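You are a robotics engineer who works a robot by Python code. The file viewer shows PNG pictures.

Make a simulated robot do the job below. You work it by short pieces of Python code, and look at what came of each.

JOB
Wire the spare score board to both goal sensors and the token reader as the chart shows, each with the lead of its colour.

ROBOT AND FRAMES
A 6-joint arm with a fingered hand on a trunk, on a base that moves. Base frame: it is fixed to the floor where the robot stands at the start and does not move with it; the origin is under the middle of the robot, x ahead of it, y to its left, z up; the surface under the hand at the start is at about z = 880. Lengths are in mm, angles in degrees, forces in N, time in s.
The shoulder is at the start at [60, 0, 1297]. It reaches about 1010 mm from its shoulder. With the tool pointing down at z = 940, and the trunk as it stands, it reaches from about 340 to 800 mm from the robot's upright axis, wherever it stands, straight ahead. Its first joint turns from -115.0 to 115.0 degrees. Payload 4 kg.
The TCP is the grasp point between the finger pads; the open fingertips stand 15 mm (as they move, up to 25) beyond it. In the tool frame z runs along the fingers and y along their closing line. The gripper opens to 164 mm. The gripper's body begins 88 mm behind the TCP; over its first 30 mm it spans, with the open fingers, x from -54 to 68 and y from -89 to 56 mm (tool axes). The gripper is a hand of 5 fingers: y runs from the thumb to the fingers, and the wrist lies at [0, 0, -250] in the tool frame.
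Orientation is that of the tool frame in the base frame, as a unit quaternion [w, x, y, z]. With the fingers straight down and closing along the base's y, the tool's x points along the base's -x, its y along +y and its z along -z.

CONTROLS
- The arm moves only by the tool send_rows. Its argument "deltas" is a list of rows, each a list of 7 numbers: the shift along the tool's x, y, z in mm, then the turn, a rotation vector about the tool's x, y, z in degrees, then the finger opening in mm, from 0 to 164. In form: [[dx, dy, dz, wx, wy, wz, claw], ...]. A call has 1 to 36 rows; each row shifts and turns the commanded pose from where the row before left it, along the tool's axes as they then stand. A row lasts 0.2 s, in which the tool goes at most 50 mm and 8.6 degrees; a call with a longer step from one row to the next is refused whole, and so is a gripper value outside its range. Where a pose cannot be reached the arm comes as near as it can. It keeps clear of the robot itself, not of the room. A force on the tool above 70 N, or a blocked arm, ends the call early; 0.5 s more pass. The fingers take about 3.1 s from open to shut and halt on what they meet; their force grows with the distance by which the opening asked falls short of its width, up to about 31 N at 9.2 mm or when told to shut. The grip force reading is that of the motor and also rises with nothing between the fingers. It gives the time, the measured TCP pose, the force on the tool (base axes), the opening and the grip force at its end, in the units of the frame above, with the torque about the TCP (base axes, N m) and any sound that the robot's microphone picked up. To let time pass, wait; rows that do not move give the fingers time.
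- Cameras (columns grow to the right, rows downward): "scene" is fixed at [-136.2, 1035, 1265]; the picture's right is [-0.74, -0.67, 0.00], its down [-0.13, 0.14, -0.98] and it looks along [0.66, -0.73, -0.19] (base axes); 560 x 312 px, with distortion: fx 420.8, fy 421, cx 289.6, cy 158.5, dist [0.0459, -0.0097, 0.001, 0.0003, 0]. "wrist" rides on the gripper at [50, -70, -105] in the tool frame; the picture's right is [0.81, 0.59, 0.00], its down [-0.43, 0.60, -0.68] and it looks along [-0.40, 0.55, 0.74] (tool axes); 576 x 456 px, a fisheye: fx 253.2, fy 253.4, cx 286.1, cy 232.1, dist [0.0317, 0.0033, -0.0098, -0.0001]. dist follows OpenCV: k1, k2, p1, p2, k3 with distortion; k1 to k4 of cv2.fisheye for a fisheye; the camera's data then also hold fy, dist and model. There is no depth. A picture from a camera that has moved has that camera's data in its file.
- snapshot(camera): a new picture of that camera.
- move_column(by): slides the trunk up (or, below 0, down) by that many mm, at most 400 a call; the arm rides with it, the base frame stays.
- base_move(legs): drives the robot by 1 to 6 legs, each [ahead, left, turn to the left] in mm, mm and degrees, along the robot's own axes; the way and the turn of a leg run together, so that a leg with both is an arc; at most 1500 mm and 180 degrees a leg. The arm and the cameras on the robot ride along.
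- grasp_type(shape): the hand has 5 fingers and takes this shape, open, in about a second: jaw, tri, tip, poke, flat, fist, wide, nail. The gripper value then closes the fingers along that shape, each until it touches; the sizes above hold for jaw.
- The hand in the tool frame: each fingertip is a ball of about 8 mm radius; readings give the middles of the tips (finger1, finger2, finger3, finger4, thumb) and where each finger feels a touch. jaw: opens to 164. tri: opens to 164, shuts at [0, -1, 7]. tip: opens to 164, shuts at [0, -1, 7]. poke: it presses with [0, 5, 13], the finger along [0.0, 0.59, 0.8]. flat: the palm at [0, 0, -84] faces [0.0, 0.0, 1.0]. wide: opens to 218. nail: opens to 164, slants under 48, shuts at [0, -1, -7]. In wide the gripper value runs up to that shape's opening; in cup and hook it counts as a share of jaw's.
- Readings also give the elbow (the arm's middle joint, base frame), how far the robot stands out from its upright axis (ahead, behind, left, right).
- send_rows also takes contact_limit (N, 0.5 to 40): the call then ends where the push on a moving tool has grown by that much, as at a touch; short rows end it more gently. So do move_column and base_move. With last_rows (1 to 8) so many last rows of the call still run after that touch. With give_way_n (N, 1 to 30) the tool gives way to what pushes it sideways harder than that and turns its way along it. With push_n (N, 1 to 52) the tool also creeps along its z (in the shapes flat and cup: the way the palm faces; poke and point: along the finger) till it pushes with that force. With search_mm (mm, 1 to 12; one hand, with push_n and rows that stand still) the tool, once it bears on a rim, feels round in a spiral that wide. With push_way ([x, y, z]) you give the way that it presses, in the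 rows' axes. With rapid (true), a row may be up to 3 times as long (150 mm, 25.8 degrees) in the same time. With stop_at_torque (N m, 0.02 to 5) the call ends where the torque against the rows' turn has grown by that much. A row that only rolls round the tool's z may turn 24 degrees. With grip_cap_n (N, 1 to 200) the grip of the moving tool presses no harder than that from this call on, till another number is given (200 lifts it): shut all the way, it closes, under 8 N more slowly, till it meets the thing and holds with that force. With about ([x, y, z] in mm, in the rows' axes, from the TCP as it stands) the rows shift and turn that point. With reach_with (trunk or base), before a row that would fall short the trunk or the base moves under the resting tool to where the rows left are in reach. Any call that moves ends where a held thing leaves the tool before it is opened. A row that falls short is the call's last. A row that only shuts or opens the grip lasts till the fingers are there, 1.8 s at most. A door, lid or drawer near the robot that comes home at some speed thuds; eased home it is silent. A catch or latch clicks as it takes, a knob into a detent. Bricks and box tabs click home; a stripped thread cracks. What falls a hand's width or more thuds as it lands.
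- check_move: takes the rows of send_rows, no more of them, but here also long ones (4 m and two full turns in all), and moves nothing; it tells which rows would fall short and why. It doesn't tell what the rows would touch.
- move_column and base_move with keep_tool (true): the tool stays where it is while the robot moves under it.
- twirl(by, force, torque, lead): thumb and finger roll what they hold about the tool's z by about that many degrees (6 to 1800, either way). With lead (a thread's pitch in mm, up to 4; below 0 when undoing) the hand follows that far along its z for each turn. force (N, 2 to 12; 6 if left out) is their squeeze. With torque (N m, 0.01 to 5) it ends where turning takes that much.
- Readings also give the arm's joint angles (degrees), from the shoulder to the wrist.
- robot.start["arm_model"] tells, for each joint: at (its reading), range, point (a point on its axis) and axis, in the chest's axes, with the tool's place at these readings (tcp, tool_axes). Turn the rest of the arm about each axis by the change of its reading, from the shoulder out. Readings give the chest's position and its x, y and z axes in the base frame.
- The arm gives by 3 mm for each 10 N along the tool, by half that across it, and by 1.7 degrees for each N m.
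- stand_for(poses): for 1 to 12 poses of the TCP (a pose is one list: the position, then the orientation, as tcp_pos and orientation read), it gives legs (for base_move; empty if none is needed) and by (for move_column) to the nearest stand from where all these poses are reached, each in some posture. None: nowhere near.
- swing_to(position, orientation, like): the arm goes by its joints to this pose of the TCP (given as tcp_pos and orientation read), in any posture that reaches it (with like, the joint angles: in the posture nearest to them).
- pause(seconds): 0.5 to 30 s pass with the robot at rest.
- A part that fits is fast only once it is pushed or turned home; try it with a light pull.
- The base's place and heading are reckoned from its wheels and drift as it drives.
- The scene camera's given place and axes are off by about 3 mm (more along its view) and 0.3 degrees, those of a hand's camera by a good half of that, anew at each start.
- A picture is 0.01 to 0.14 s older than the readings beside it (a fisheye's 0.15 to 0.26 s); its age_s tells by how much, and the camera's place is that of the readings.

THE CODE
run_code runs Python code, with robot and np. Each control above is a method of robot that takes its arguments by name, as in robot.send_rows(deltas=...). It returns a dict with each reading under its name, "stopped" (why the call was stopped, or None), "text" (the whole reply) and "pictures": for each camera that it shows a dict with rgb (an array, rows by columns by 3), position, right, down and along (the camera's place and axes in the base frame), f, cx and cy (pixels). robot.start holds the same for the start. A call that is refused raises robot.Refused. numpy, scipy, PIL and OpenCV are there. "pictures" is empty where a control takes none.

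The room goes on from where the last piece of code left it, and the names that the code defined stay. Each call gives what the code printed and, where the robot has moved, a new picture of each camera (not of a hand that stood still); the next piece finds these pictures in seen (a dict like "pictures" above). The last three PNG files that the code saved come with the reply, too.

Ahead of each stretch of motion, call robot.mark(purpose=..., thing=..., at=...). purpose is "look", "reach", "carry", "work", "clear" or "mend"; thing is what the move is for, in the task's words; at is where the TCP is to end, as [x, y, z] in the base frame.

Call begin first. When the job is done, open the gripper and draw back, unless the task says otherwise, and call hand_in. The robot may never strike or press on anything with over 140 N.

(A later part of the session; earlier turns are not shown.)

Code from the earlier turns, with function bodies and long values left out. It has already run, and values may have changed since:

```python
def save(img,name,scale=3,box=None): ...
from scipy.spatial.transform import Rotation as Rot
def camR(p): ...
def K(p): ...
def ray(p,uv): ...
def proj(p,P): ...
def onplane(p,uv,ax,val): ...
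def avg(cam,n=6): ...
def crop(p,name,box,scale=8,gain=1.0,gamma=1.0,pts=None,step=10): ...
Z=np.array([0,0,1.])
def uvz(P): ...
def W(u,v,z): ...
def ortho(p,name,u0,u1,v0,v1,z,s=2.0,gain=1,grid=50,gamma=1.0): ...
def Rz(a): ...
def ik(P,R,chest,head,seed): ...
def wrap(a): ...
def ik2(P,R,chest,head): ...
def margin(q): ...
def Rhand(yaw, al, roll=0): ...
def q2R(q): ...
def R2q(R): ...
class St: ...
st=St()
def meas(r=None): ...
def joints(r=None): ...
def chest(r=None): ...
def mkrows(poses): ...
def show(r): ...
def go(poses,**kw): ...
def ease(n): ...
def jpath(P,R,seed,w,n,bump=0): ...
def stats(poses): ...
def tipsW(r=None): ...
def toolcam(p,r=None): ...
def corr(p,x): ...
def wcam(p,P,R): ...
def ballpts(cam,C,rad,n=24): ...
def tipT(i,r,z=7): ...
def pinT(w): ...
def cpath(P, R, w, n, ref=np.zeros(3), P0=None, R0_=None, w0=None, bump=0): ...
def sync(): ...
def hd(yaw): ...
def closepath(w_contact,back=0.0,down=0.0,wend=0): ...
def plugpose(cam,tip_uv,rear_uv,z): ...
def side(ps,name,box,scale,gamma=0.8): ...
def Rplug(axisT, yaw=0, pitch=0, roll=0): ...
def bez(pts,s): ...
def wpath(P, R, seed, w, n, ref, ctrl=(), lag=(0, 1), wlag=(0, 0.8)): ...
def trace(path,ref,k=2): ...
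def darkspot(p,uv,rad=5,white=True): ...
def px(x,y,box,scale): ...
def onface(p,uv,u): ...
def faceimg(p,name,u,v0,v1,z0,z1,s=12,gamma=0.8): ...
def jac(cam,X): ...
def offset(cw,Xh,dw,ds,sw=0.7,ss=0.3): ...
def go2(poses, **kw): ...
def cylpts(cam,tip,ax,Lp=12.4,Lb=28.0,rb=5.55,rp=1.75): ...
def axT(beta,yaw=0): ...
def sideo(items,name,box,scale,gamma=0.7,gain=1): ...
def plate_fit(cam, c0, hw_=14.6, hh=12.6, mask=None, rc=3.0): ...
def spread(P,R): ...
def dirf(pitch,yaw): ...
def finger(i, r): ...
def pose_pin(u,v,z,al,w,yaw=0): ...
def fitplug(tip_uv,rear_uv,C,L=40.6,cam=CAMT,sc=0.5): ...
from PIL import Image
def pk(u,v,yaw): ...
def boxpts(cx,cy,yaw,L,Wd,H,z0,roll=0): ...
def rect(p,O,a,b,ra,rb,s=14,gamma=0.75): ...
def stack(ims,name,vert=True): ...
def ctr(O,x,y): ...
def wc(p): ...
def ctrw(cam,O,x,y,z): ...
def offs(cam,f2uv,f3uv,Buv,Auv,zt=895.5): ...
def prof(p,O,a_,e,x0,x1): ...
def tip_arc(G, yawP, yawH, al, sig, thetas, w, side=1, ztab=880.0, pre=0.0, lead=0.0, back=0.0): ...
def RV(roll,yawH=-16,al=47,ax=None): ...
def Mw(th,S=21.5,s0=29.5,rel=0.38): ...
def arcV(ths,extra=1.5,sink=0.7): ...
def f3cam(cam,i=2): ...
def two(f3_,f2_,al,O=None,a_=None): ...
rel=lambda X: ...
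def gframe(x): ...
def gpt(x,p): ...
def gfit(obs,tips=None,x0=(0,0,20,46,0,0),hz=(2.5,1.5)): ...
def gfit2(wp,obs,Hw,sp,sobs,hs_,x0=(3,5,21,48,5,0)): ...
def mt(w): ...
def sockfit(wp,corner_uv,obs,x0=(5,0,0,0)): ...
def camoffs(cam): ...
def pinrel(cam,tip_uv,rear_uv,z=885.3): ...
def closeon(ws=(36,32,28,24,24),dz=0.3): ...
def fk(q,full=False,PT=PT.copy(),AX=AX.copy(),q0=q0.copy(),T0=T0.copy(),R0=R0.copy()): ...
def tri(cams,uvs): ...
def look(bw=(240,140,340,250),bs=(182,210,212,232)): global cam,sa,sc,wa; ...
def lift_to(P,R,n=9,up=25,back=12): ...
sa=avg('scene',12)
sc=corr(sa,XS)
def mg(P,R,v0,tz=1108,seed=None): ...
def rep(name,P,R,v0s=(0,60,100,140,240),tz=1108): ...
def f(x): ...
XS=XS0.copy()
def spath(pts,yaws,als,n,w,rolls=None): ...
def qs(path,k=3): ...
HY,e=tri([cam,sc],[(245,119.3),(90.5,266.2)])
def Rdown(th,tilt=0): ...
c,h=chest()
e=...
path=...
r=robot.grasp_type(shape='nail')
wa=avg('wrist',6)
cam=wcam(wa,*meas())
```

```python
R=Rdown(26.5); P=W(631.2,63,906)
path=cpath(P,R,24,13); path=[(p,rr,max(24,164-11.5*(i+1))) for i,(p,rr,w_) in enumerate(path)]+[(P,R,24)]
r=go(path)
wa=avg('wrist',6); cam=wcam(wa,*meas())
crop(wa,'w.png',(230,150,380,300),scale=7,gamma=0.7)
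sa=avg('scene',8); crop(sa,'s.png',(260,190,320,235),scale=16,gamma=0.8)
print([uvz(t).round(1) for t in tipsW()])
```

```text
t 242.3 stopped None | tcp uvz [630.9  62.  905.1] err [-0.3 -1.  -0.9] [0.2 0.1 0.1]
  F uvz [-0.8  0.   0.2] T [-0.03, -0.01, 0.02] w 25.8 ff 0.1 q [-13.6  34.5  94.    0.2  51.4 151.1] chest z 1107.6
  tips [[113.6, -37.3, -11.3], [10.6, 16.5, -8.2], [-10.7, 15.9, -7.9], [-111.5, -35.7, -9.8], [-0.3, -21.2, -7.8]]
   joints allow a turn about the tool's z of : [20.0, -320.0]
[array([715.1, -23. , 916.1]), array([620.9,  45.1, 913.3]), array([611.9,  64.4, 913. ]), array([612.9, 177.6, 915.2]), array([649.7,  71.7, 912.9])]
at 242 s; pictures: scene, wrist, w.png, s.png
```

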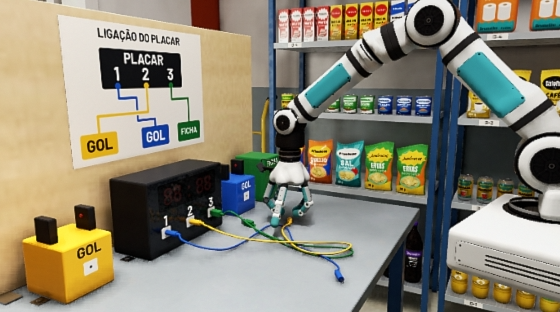

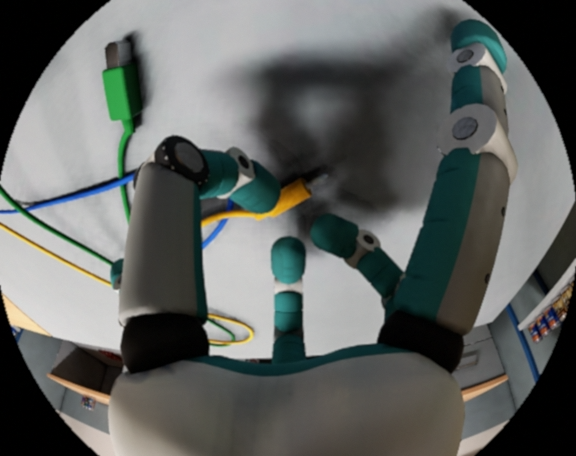

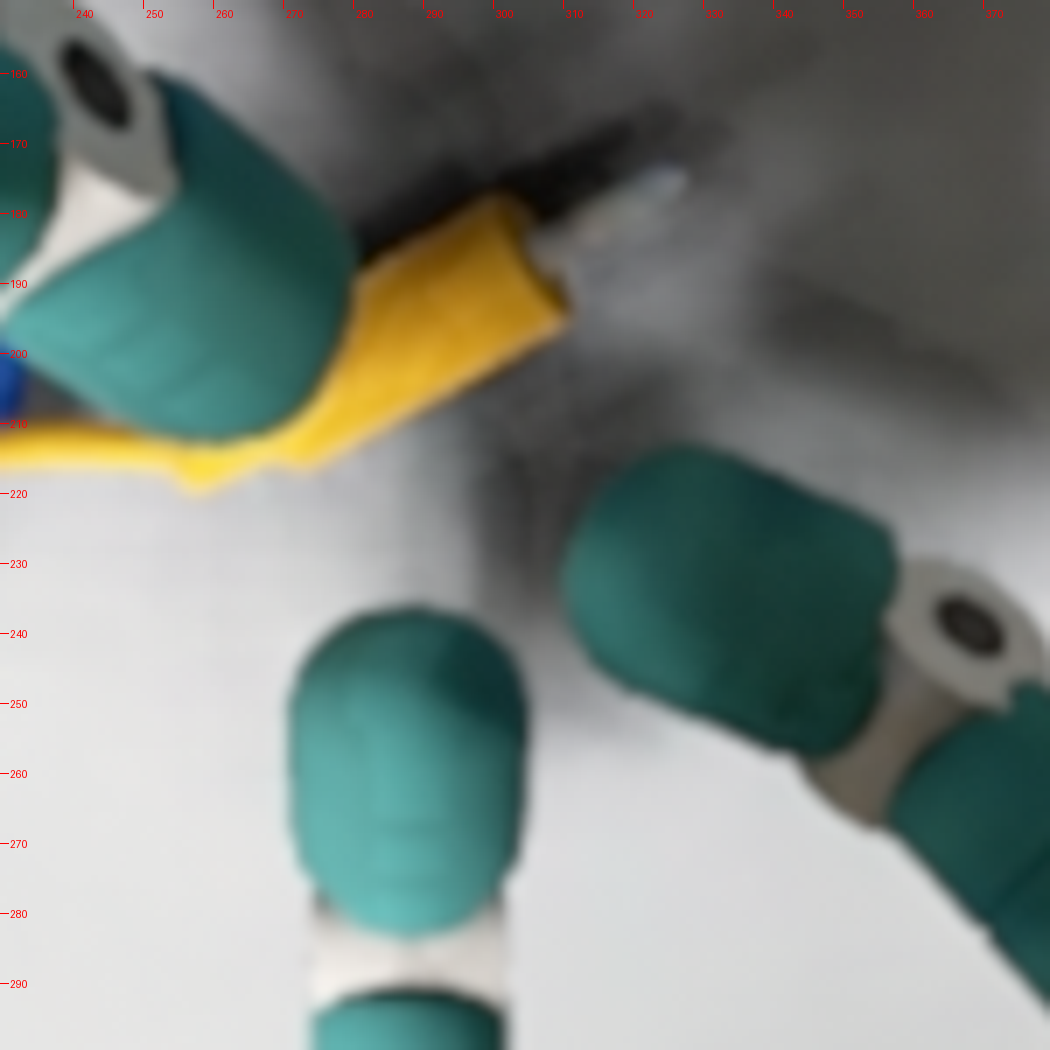

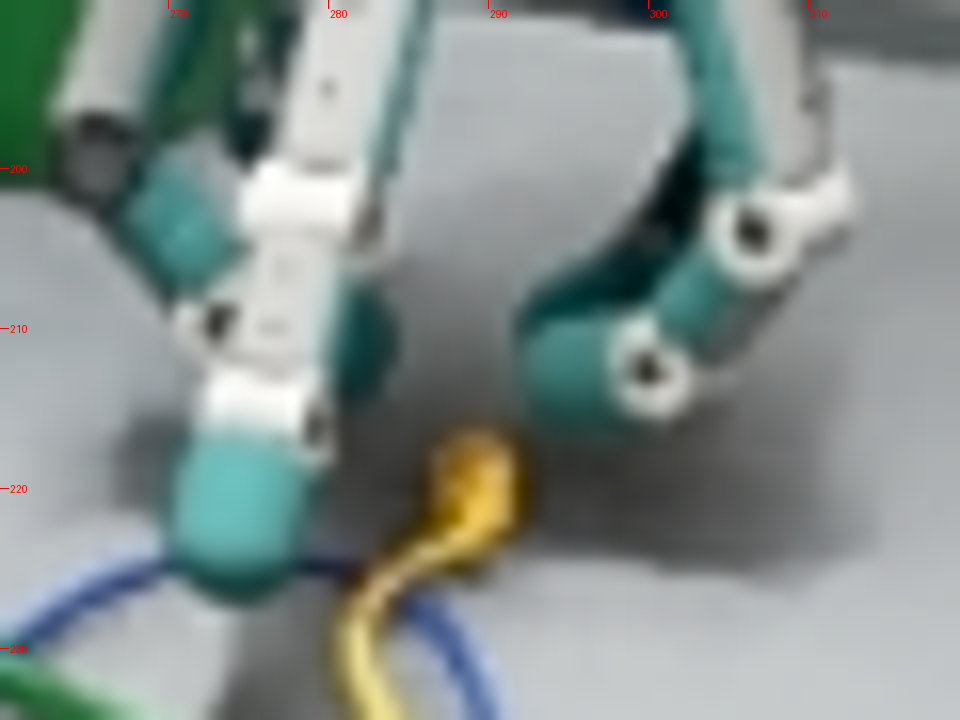

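```python
im=ortho(cam,None,560,720,20,240,884,s=4.5,grid=20,gamma=0.7)
from PIL import ImageDraw
d=ImageDraw.Draw(im)
for t in tipsW():
    u,v,_=uvz(t); x=(240-v)*4.5; y=(720-u)*4.5; d.ellipse([x-43,y-43,x+43,y+43],outline=(255,0,255))
im.save('o.png')
tip,fr,yaw=plugpose(cam,(325.5,174.5),(305,186.5),885.3)
print(uvz(onplane(cam,[(271,216),(309,195.5)],2,885.3)[0]),uvz(onplane(cam,[(271,216),(309,195.5)],2,885.3)[1]))
crop(sa,'s.png',(235,200,325,260),scale=11,gamma=0.8,pts=[proj(sc,W(613,177.6,882))[0]])
```

```text
tip [642.8  38.4 885.3] rear [636.5  50.9 885.3] yaw -63.2 len 14.0
[618.03722241  74.75607939 885.3       ] [629.83754801  49.28598129 885.3       ]
at 242 s; pictures: o.png, s.png
```

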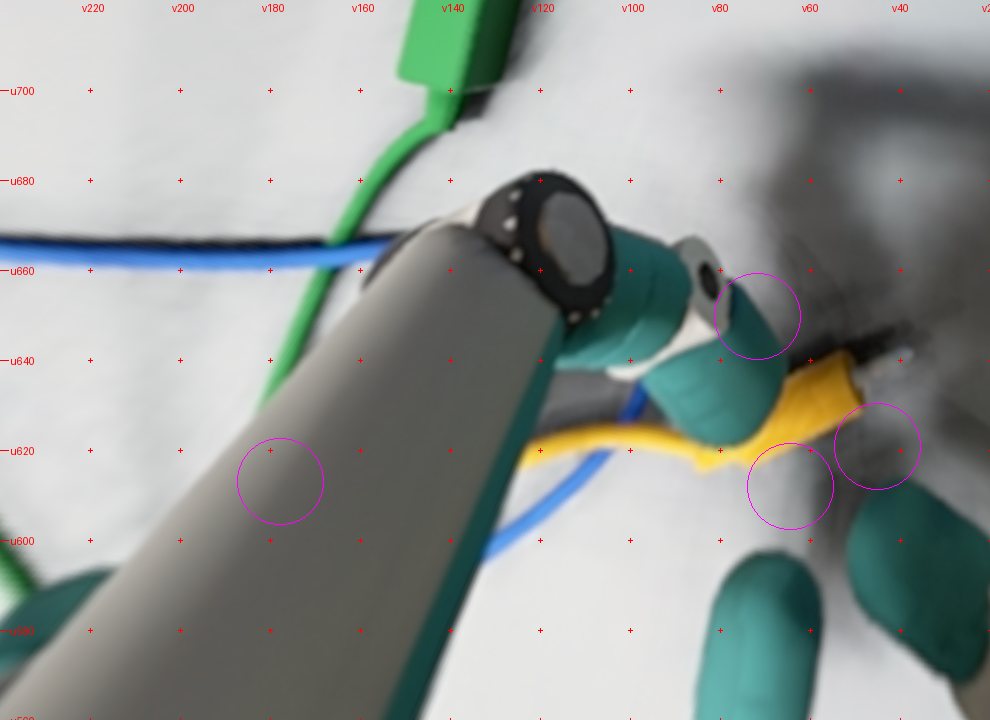

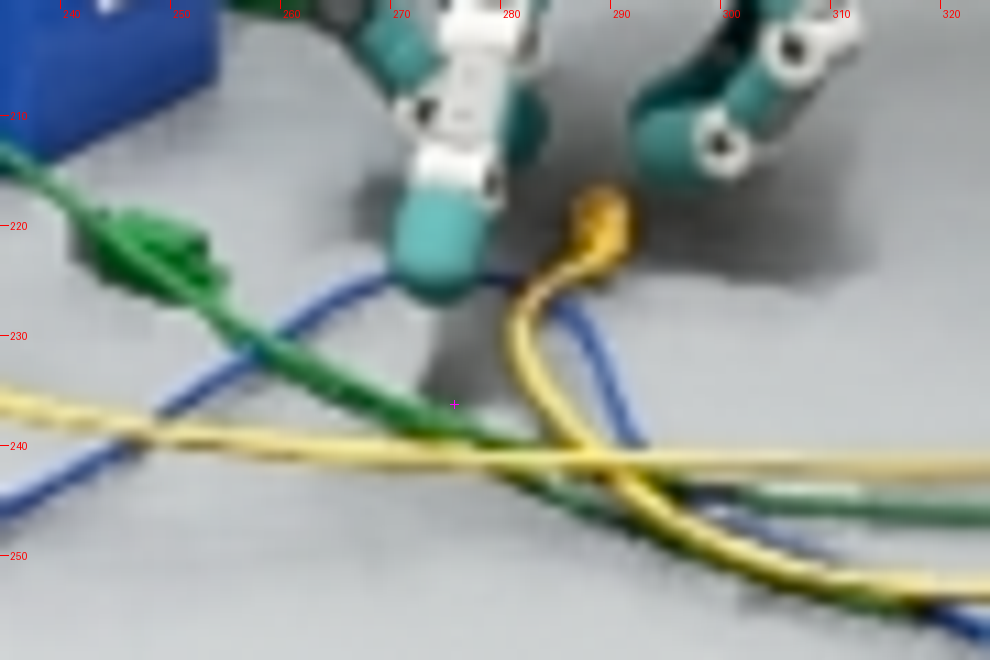

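```python
P=W(629.9,63.2,886.5)
r=go(cpath(P,st.R,24,4))
r=go2([(st.P-Z*k,st.R,24) for k in (2.5,5,7)],contact_limit=3)
wa=avg('wrist',6); cam=wcam(wa,*meas())
crop(wa,'w.png',(230,150,380,300),scale=7,gamma=0.7)
sa=avg('scene',8); crop(sa,'s.png',(260,195,320,245),scale=16,gamma=0.8)
print([uvz(t).round(1) for t in tipsW()])
```

```text
t 243.5 stopped None | tcp uvz [631.2  60.6 885.3] err [ 1.3 -2.6 -1.2] [0.2 0.1 0.1]
  F uvz [ 0.1 -0.2  0.3] T [0.02, -0.01, -0.01] w 23.7 ff 0.1 q [-13.6  36.2  94.4   0.2  49.4 151.1] chest z 1107.6
  tips [[111.9, -36.2, -10.4], [11.1, 16.6, -7.0], [-11.0, 16.0, -6.9], [-113.4, -35.7, -11.4], [0.5, -19.9, -8.1]]
   joints allow a turn about the tool's z of : [20.0, -320.0]
t 244.6 stopped None | tcp uvz [631.7  62.  880.6] err [ 1.8 -1.2  1.1] [ 0.1 -0.   0.1]
  F uvz [0.9 0.7 1.2] T [-0.01, 0.01, -0.02] w 23.7 ff 0.0 q [-13.5  36.7  94.4   0.2  48.8 151. ] chest z 1107.7
  tips [[111.9, -36.2, -10.4], [10.8, 16.1, -7.9], [-11.3, 16.2, -8.2], [-113.4, -35.7, -11.4], [0.5, -19.9, -8.1]]
   touch : [None, [11.2, 16.5, -0.2], [-11.0, 15.7, 0.8], None, [-0.6, -19.4, 0.0]]
   joints allow a turn about the tool's z of : [20.0, -320.0]
[array([714.2, -21.8, 891. ]), array([622.2,  45.2, 888.5]), array([612.2,  64.9, 888.8]), array([612.9, 179.4, 892.2]), array([649.7,  70.5, 888.7])]
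at 245 s; pictures: scene, wrist, w.png, s.png
```

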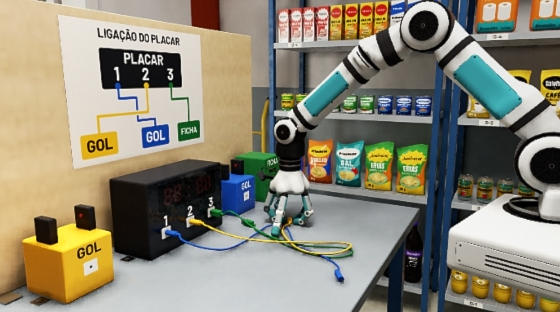

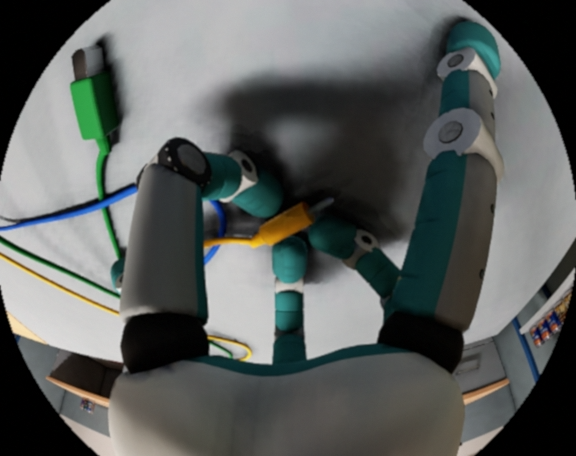

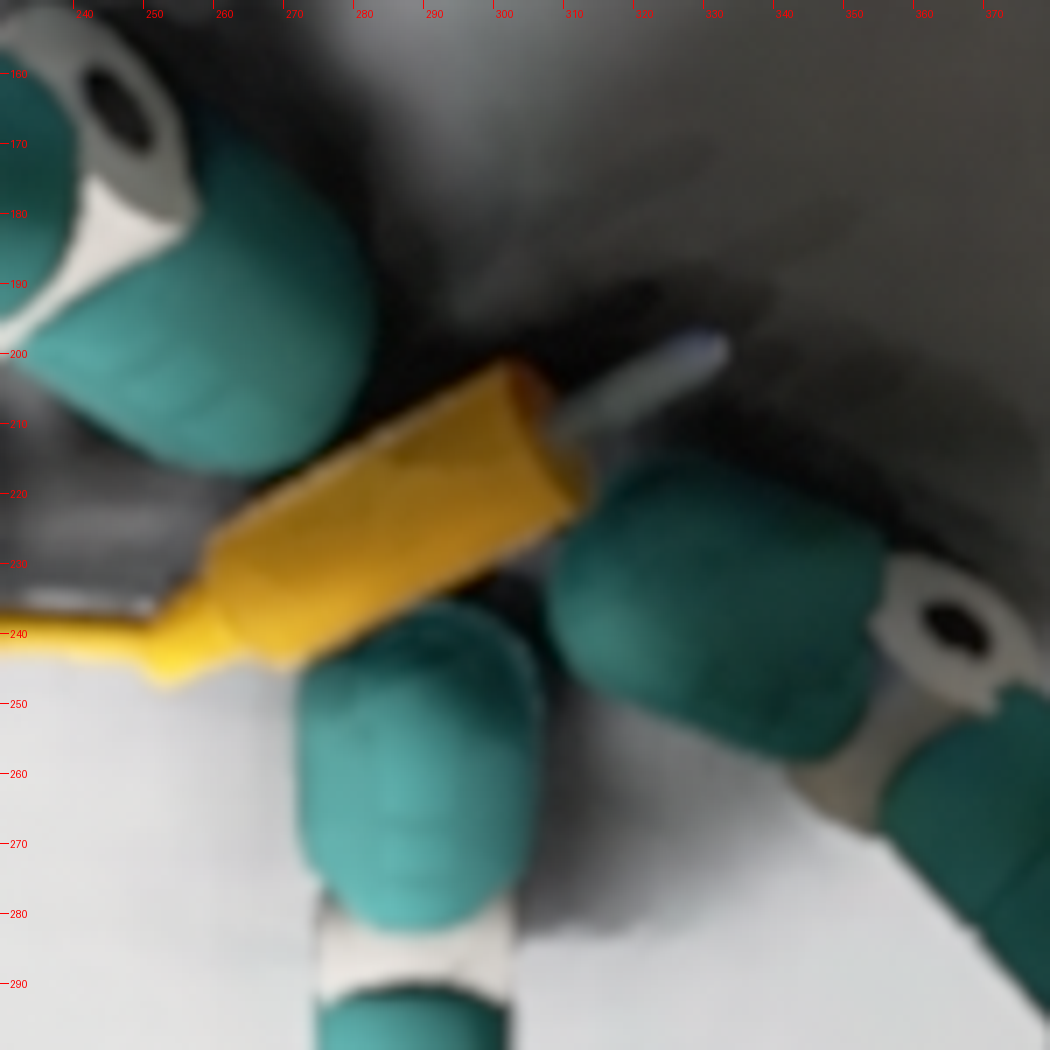

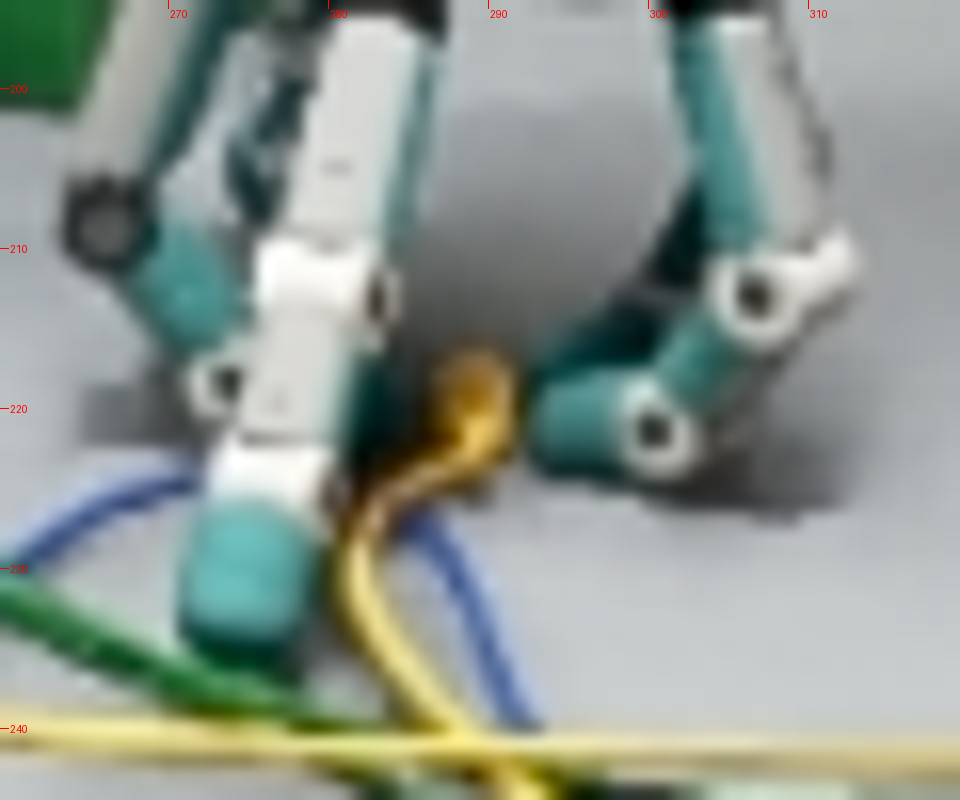

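```python
Pm,Rm=meas(); print([(Rm.T@(x-Pm)).round(1) for x in onplane(cam,[(264,235.5),(308,211.5),(332,199)],2,885.3)])
r=robot.send_rows(deltas=[[0,0,0,0,0,0,0]]*6,grip_cap_n=5,push_n=3); st.r=r; st.w=0.; sync(); show(r)
wa=avg('wrist',6); cam=wcam(wa,*meas())
crop(wa,'w.png',(230,150,380,300),scale=7,gamma=0.7)
sa=avg('scene',8); crop(sa,'s.png',(260,195,320,245),scale=16,gamma=0.8)
print([uvz(t).round(1) for t in tipsW()])
```

```text
[array([-15.5,  -0.6,  -4.7]), array([12.9, -0.5, -4.7]), array([26.7, -0.2, -4.7])]
t 246.2 stopped None | tcp uvz [632.4  61.9 880.8] err [0. 0. 0.] [0. 0. 0.]
  F uvz [ 0.3 -0.4  4.6] T [0.13, -0.13, 0.04] w 11.3 ff 4.9 q [-13.5  36.6  94.5   0.3  48.5 150.9] chest z 1107.7
  tips [[107.0, -35.4, -5.2], [7.7, 11.0, -7.7], [-8.1, 11.5, -7.6], [-106.9, -34.4, -4.8], [0.7, -13.1, -7.8]]
   mean force : [0.0, -0.18, 3.57]
   touch : [[107.0, -34.8, 1.1], [6.7, 6.0, -7.4], [-6.5, 4.7, -7.2], [-107.0, -33.5, 0.6], [0.4, -6.8, -6.8]]
   joints allow a turn about the tool's z of : [20.0, -320.0]
[array([711.9, -18. , 886.4]), array([626. ,  50. , 888.4]), array([618.5,  63.9, 888.3]), array([615.3, 172.8, 885.7]), array([644.4,  67.1, 888.7])]
at 246 s; pictures: scene, wrist, w.png, s.png
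```

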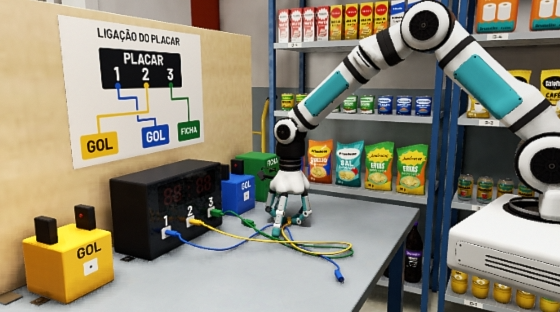

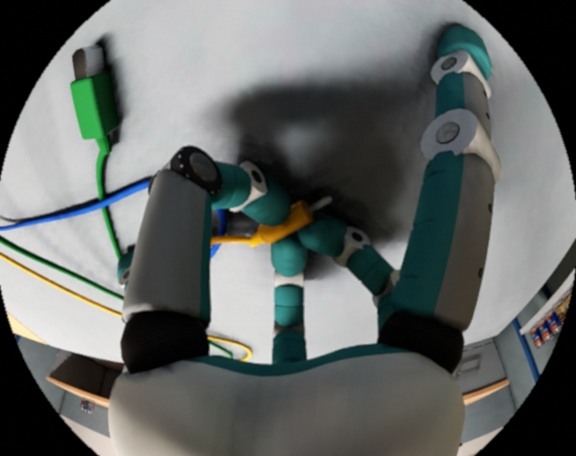

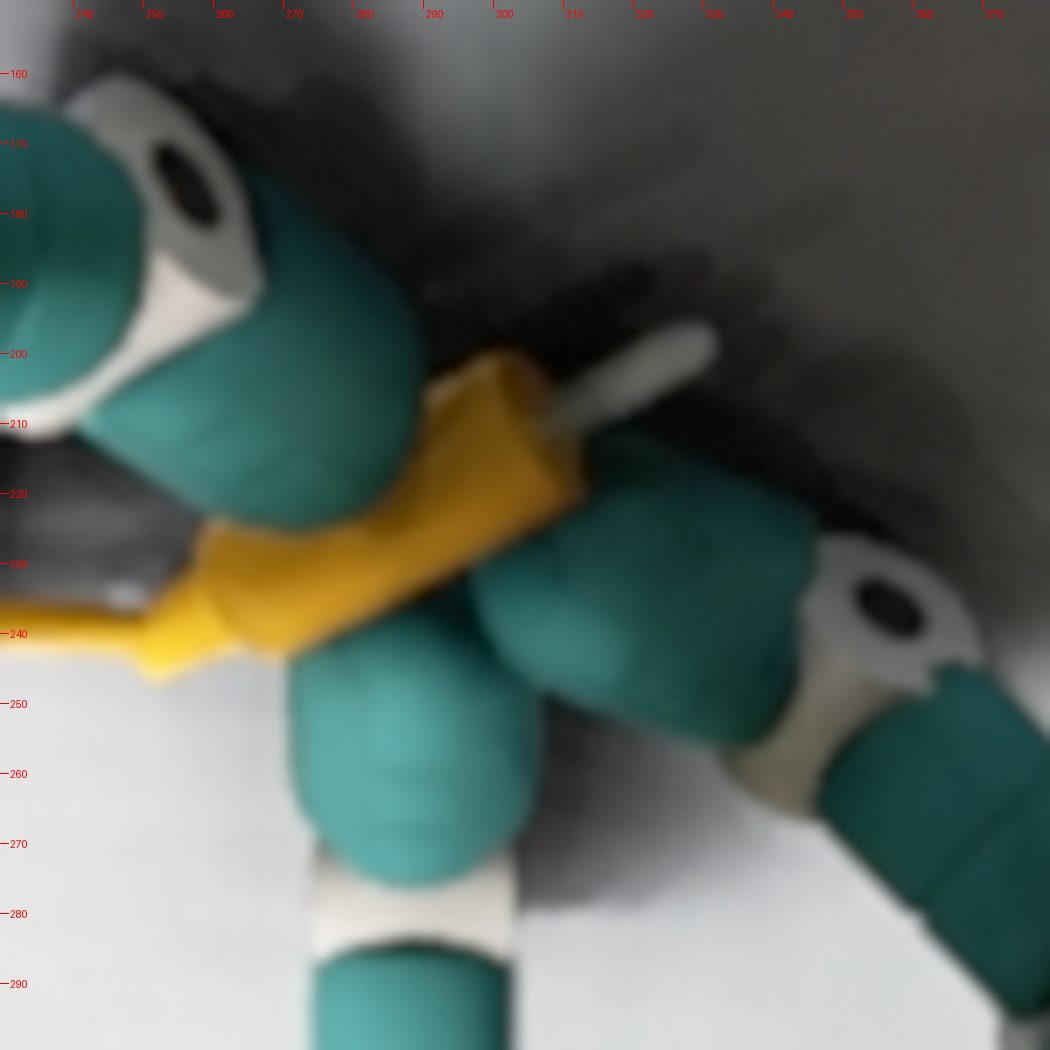

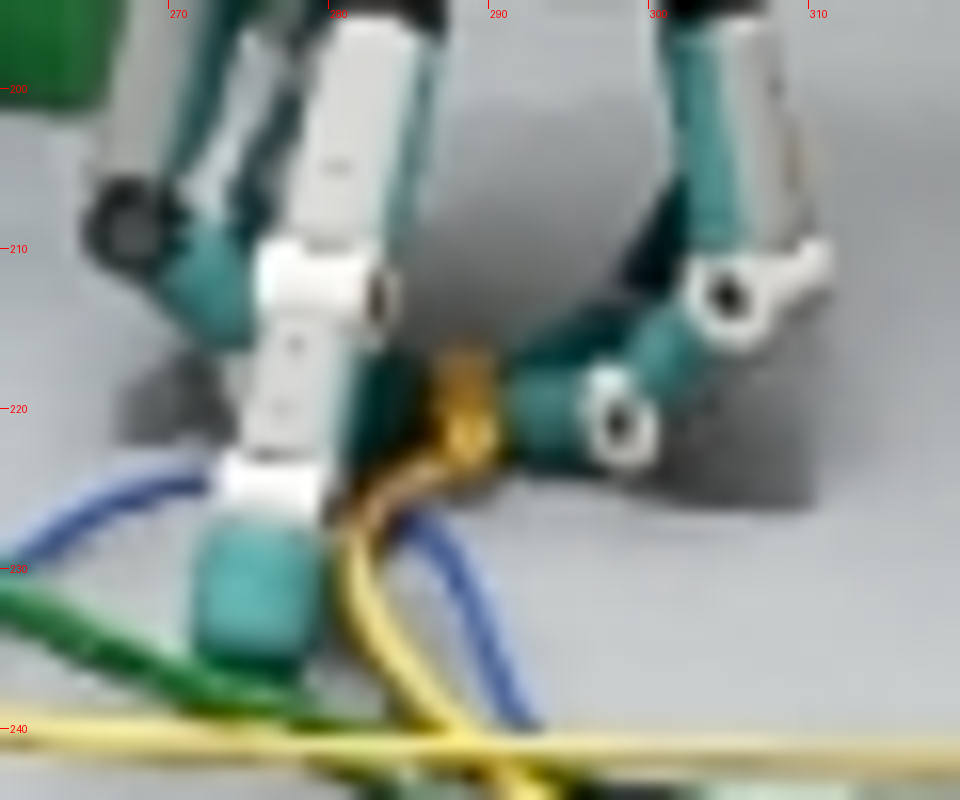

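```python
def dpath(pts,ths,n,w,tilts=None):
    pts=np.array(pts,float); d=np.r_[0,np.cumsum(np.linalg.norm(np.diff(pts,axis=0),axis=1))]
    from scipy.interpolate import PchipInterpolator as PI
    cs=PI(d,pts); tt=np.linspace(0,d[-1],600); L=np.r_[0,np.cumsum(np.linalg.norm(np.diff(cs(tt),axis=0),axis=1))]
    out=[]
    for s in ease(n):
        t=np.interp(s*L[-1],L,tt); out.append((W(*cs(t)),Rdown(float(PI(d,ths)(t)),0 if tilts is None else np.interp(t,d,tilts)),w))
    return out
g=uvz(st.P)
robot.mark(purpose='carry',thing='yellow lead plug to the yellow goal sensor',at=list(map(float,W(640,530,882))))
r=go([(st.P+Z*k,st.R,0) for k in (5,13,21,29,37)])
wa=avg('wrist',4); cam=wcam(wa,*meas())
crop(wa,'w.png',(230,150,380,300),scale=5,gamma=0.7)
g=uvz(st.P)
path=dpath([g,g+[-8,22,28],(600,200,962),(598,330,960),(618,460,940),(638,525,905)],[26.5,29,50,72,87,90],20,0)
stats(path); trace(path,np.zeros(3),2); qs(path)
```

```text
t 247.7 stopped None | tcp uvz [631.3  62.  915.8] err [-1.1  0.1 -2. ] [-0.1  0.4  0. ]
  F uvz [ 0.4 -0.2 -0.2] T [0.02, -0.02, -0.02] w 11.2 ff 4.9 q [-13.6  33.4  93.9   0.2  52.6 151.1] chest z 1107.6
  tips [[102.9, -32.2, -2.1], [7.7, 11.0, -7.7], [-8.1, 11.5, -7.6], [-102.5, -33.6, -1.5], [0.7, -13.1, -7.8]]
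   touch : [None, [6.8, 4.5, -6.4], [-7.0, 5.5, -7.2], None, [0.6, -7.3, -7.2]]
   joints allow a turn about the tool's z of : [20.0, -320.0]
n 20 max step 33.2 6.2
[630.  68. 929.] dip 90.0 yaw 0.0 roll 0.0 f1 [714. -16. 940.] f4 [611. 186. 940.] 0
[620.  99. 950.] dip 90.0 yaw 0.0 roll 0.0 f1 [710.  21. 961.] f4 [593. 214. 961.] 0
[605. 159. 960.] dip 90.0 yaw 0.0 roll 0.0 f1 [708. 100. 971.] f4 [556. 267. 971.] 0
[599. 225. 962.] dip 90.0 yaw 0.0 roll 0.0 f1 [713. 189. 973.] f4 [529. 321. 973.] 0
[598. 291. 961.] dip 90.0 yaw 0.0 roll 0.0 f1 [717. 279. 972.] f4 [510. 371. 972.] 0
[599. 358. 958.] dip 90.0 yaw 0.0 roll 0.0 f1 [718. 366. 969.] f4 [499. 421. 969.] 0
[610. 423. 949.] dip 90.0 yaw 0.0 roll 0.0 f1 [726. 447. 960.] f4 [501. 471. 960.] 0
[623. 482. 932.] dip 90.0 yaw 0.0 roll 0.0 f1 [738. 515. 943.] f4 [511. 522. 943.] 0
[634. 515. 912.] dip 90.0 yaw 0.0 roll 0.0 f1 [747. 551. 923.] f4 [521. 552. 923.] 0
[638. 525. 905.] dip 90.0 yaw 0.0 roll 0.0 f1 [751. 562. 916.] f4 [525. 562. 916.] 0
[-15.  31.  94.  -0.  55. 151.] 21 0.0
[-24.  27.  97.  -0.  56. 146.] 25 0.0
[-34.  29.  93.  -0.  57. 138.] 24 0.0
[-43.  35.  84.  -0.  61. 131.] 20 0.0
[-49.  47.  67.   0.  66. 127.] 15 0.0
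[-53.  60.  49.   0.  72. 127.] 9 0.0
[-53.  63.  44.   0.  73. 127.] 8 0.0
least 8
at 248 s; pictures: scene, wrist, w.png
```

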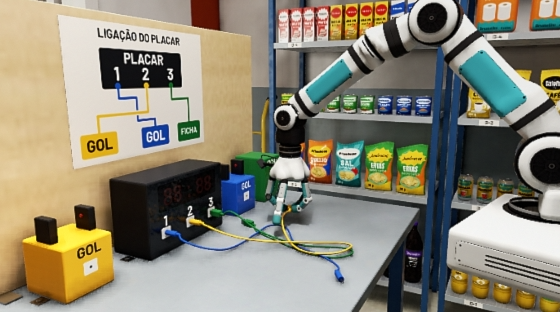

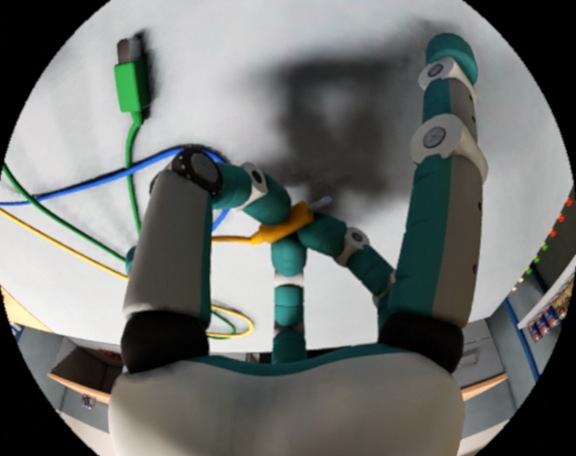

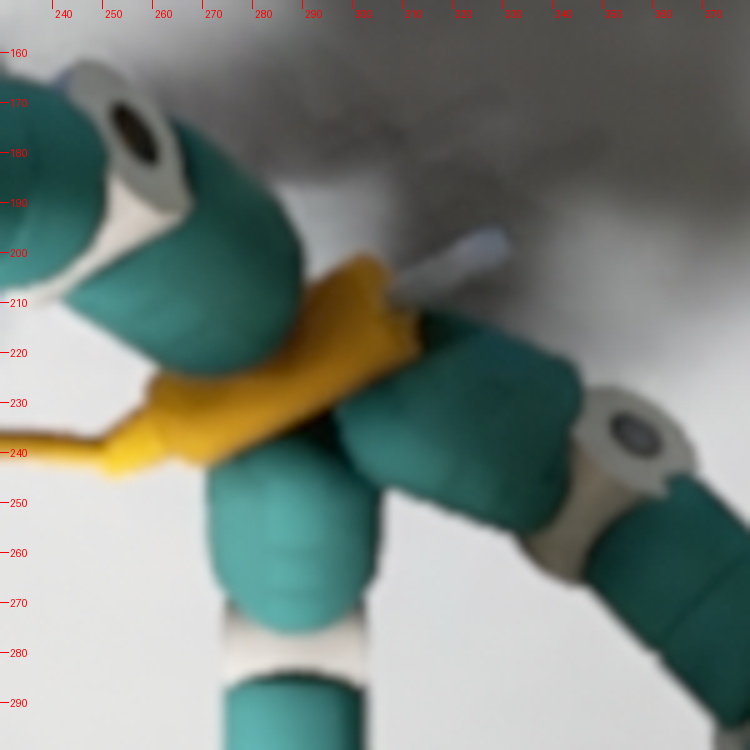

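```python
r=go(path)
wa=avg('wrist',4); cam=wcam(wa,*meas()); sa=avg('scene',8); sc=corr(sa,XS)
Image.fromarray(np.clip(255*(wa['rgb']/255)**0.8,0,255).astype(np.uint8)).resize((1152,912),Image.BICUBIC).save('w.png')
crop(sa,'s.png',(110,190,370,312),scale=5,gamma=0.8)
```

```text
t 252.1 stopped None | tcp uvz [638.3 524.9 901.9] err [ 0.3 -0.1 -3.1] [-0.2  0.1 -0.4]
  F uvz [ 0.2  0.5 -0.7] T [0.0, 0.02, 0.01] w 10.9 ff 5.3 q [-53.   62.1  45.3   0.   72.7 127.7] chest z 1107.8
  tips [[102.2, -33.3, -0.4], [7.7, 11.0, -7.7], [-8.1, 11.5, -7.6], [-102.5, -33.6, -1.5], [0.7, -13.1, -7.8]]
   touch : [None, [7.1, 5.4, -7.5], [-7.4, 4.6, -7.1], None, [0.2, -6.8, -7.8]]
   joints allow a turn about the tool's z of : [40.0, -300.0]
at 253 s; pictures: scene, wrist, w.png, s.png
```

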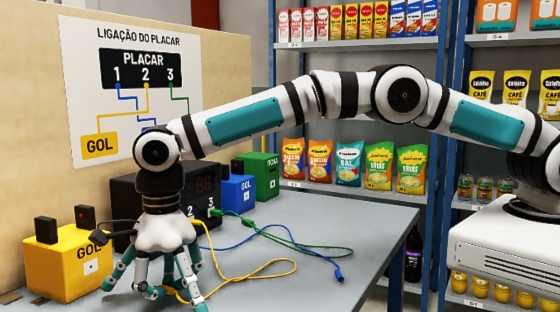

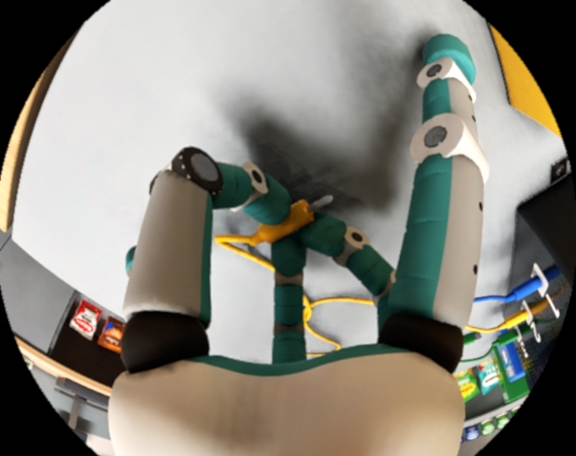

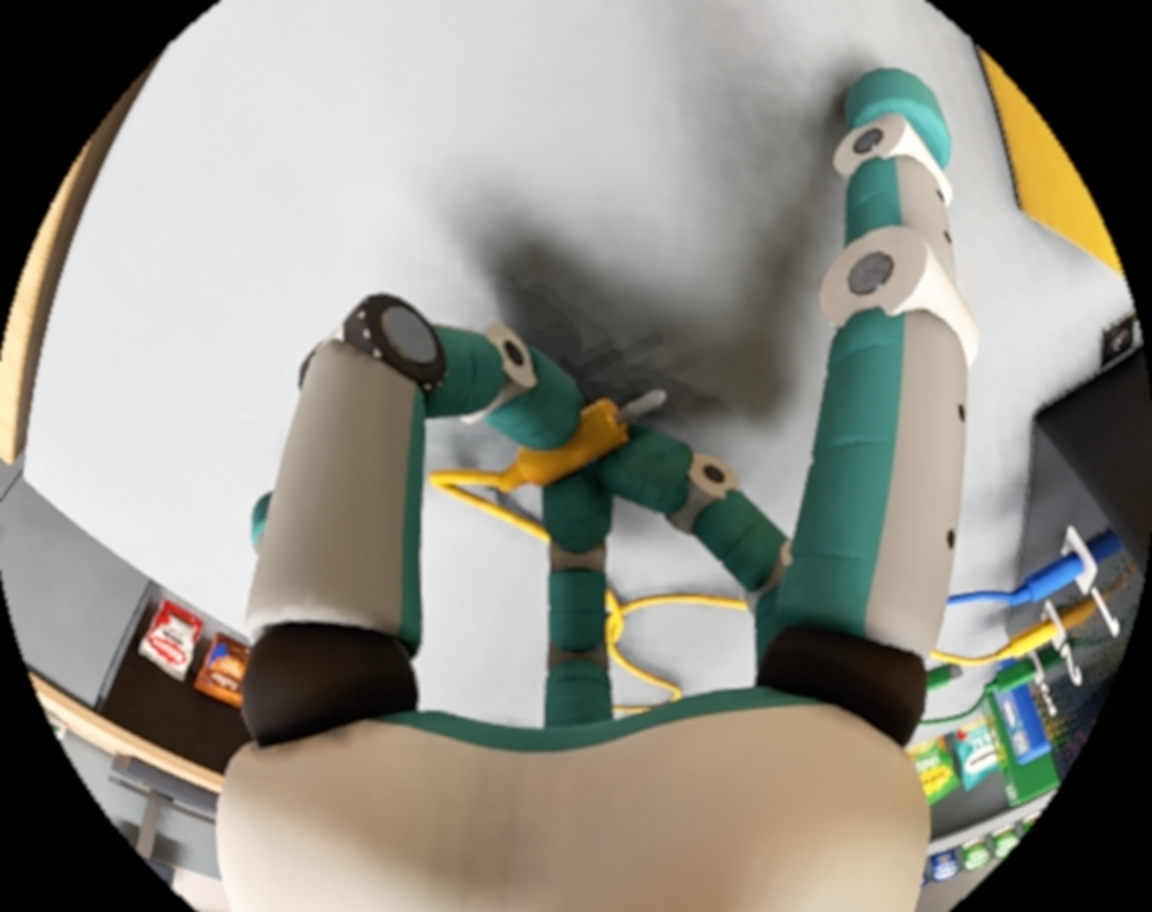

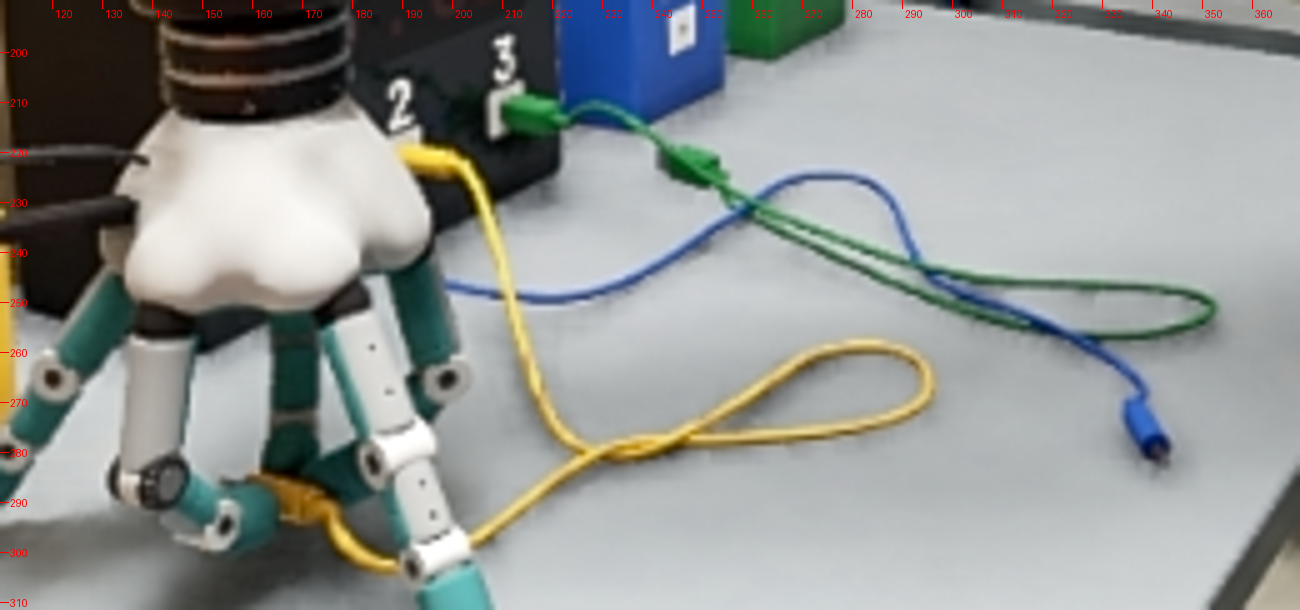

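```python
for p in [(188,303),(205,297),(215,290),(228,281),(245,277),(290,272),(283,259),(217,268)]: print(p,uvz(onplane(sc,[p],2,883)[0]).round(0))
X,e=tri([cam,sc],[(216,239),(181,301)]); print(uvz(X).round(0),e)
im=ortho(sc,None,440,780,260,600,883,s=2.6,grid=20,gamma=0.8)
im2=ortho(cam,None,440,780,260,600,883,s=2.6,grid=20,gamma=0.7)
stack([im,im2],'o.png',vert=False)
```

```text
(188, 303) [602. 515. 883.]
(205, 297) [588. 487. 883.]
(215, 290) [587. 459. 883.]
(228, 281) [585. 420. 883.]
(245, 277) [565. 392. 883.]
(290, 272) [497. 334. 883.]
(283, 259) [537. 287. 883.]
(217, 268) [637. 385. 883.]
[595. 538. 901.] [array([-0.5, -2.2]), array([ 0.6, -0.7])]
at 253 s; pictures: o.png
```

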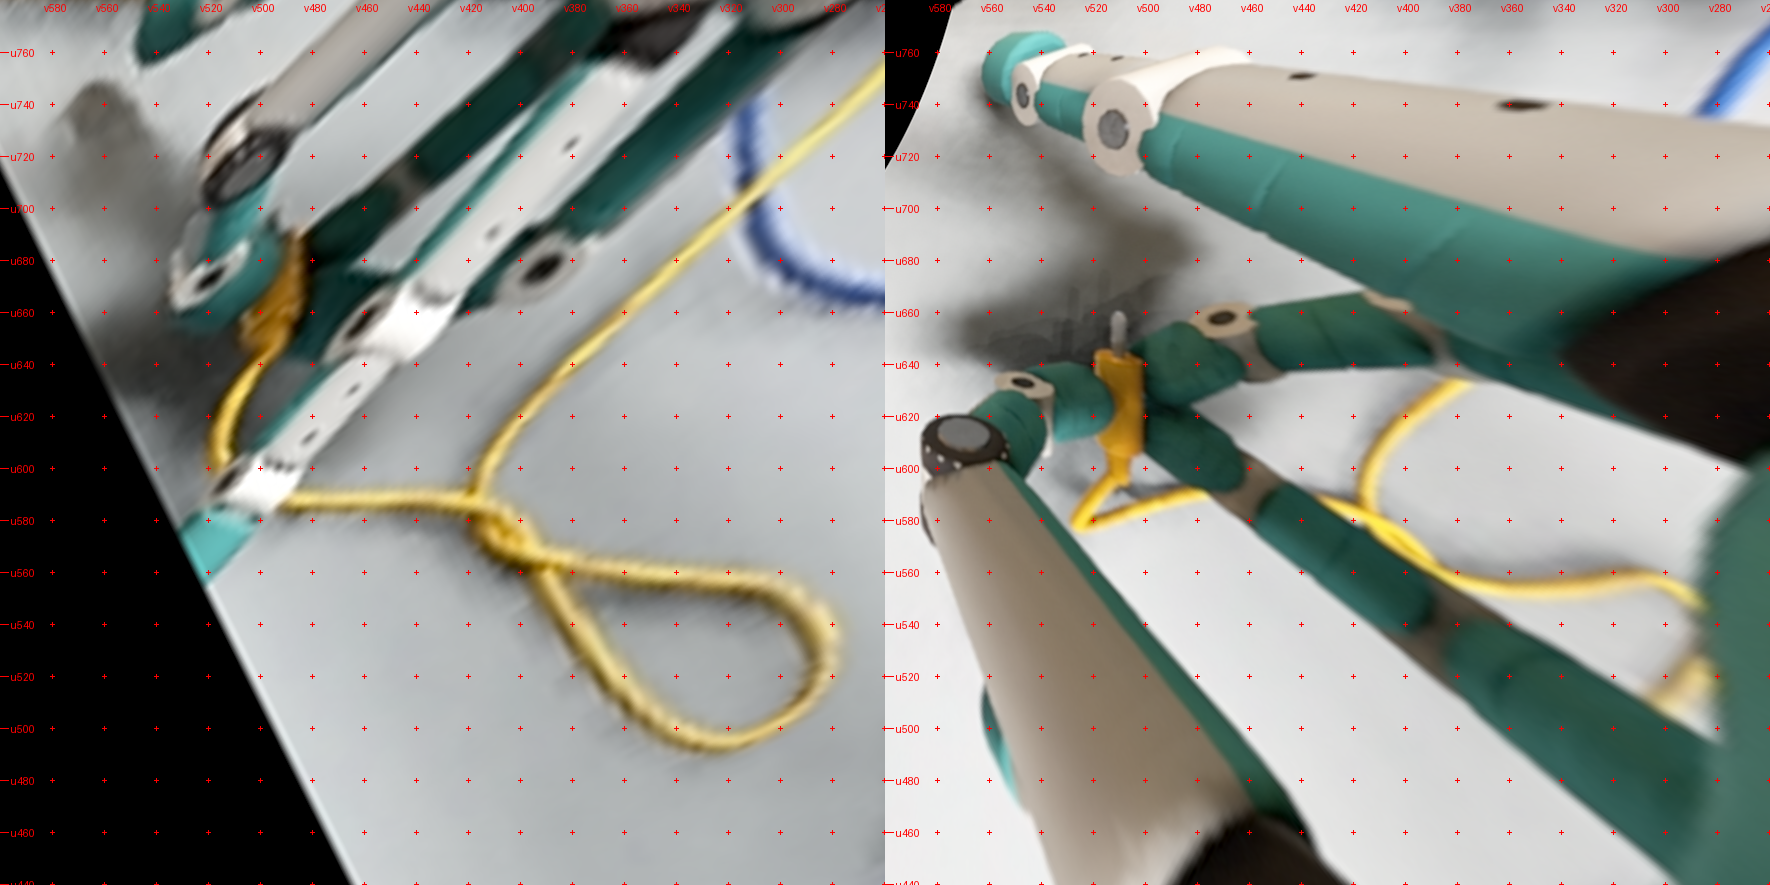

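```python
g=uvz(st.P)
robot.mark(purpose='carry',thing='yellow lead plug to the yellow goal sensor',at=list(map(float,W(672,497,882))))
path=dpath([g,(655,512,903),(672,497,892)],[90,75,60],7,0)
stats(path); trace(path,np.zeros(3),2); qs(path)
r=go(path)
r=go2([(st.P-Z*k,st.R,0) for k in (3,6,9,11)],contact_limit=4)
wa=avg('wrist',4); cam=wcam(wa,*meas()); sa=avg('scene',8); sc=corr(sa,XS)
im=ortho(sc,None,500,820,300,600,883,s=2.6,grid=20,gamma=0.8)
im2=ortho(cam,None,500,820,300,600,883,s=2.6,grid=20,gamma=0.7)
stack([im,im2],'o.png',vert=False)
```

```text
n 7 max step 8.9 6.2
[646. 519. 904.] dip 90.0 yaw 0.0 roll 0.0 f1 [763. 541. 915.] f4 [538. 570. 915.] 0
[660. 508. 901.] dip 90.0 yaw 0.0 roll 0.0 f1 [779. 506. 912.] f4 [565. 580. 912.] 0
[670. 498. 893.] dip 90.0 yaw 0.0 roll 0.0 f1 [787. 476. 904.] f4 [589. 585. 904.] 0
[-52.  64.  42.   0.  74. 139.] 7 0.0
[-50.  67.  39.   0.  75. 153.] 6 0.0
[-50.  67.  38.   0.  75. 154.] 6 0.0
least 6
t 254.4 stopped None | tcp uvz [670.8 495.5 889.1] err [-1.2 -1.5 -2.9] [-0.5  0.3 -0.1]
  F uvz [ 0.1 -0.9  0. ] T [0.0, 0.02, -0.01] w 11.3 ff 5.0 q [-49.7  66.5  39.1  -0.1  74.7 154. ] chest z 1107.8
  tips [[102.2, -33.3, -0.4], [7.9, 10.4, -7.3], [-8.2, 10.1, -7.9], [-102.5, -33.6, -1.5], [0.7, -13.1, -7.8]]
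   touch : [None, [6.8, 4.0, -6.4], [-7.6, 3.7, -7.0], None, [-0.6, -7.4, -7.2]]
   joints allow a turn about the tool's z of : [10.0, -320.0]
t 255.7 stopped stopped in row 4: the force on the tool changed by as much as was asked; the commanded pose now lies on the row's line, as far along as the tool got | tcp uvz [671.8 495.7 885.2] err [-0.2 -1.3  4.2] [-0.4  0.2 -0. ]
  F uvz [-0.1 -0.2  1.4] T [0.08, 0.06, -0.01] w 11.3 ff 5.1 q [-49.7  66.8  39.1  -0.1  74.3 153.9] chest z 1107.8
  tips [[103.6, -34.3, -1.8], [7.9, 10.4, -7.3], [-8.2, 11.1, -7.6], [-102.6, -33.5, -2.3], [0.7, -13.1, -7.8]]
   touch : [[103.4, -34.1, 5.0], [6.9, 4.5, -7.4], [-7.6, 3.3, -6.1], [-101.0, -33.4, 4.5], [-0.4, -7.0, -6.6]]
   joints allow a turn about the tool's z of : [10.0, -320.0]
   stopped in row 4 : the force on the tool changed by as much as was asked; the commanded pose now lies on the row's line, as far along as the tool got
at 256 s; pictures: scene, wrist, o.png
```

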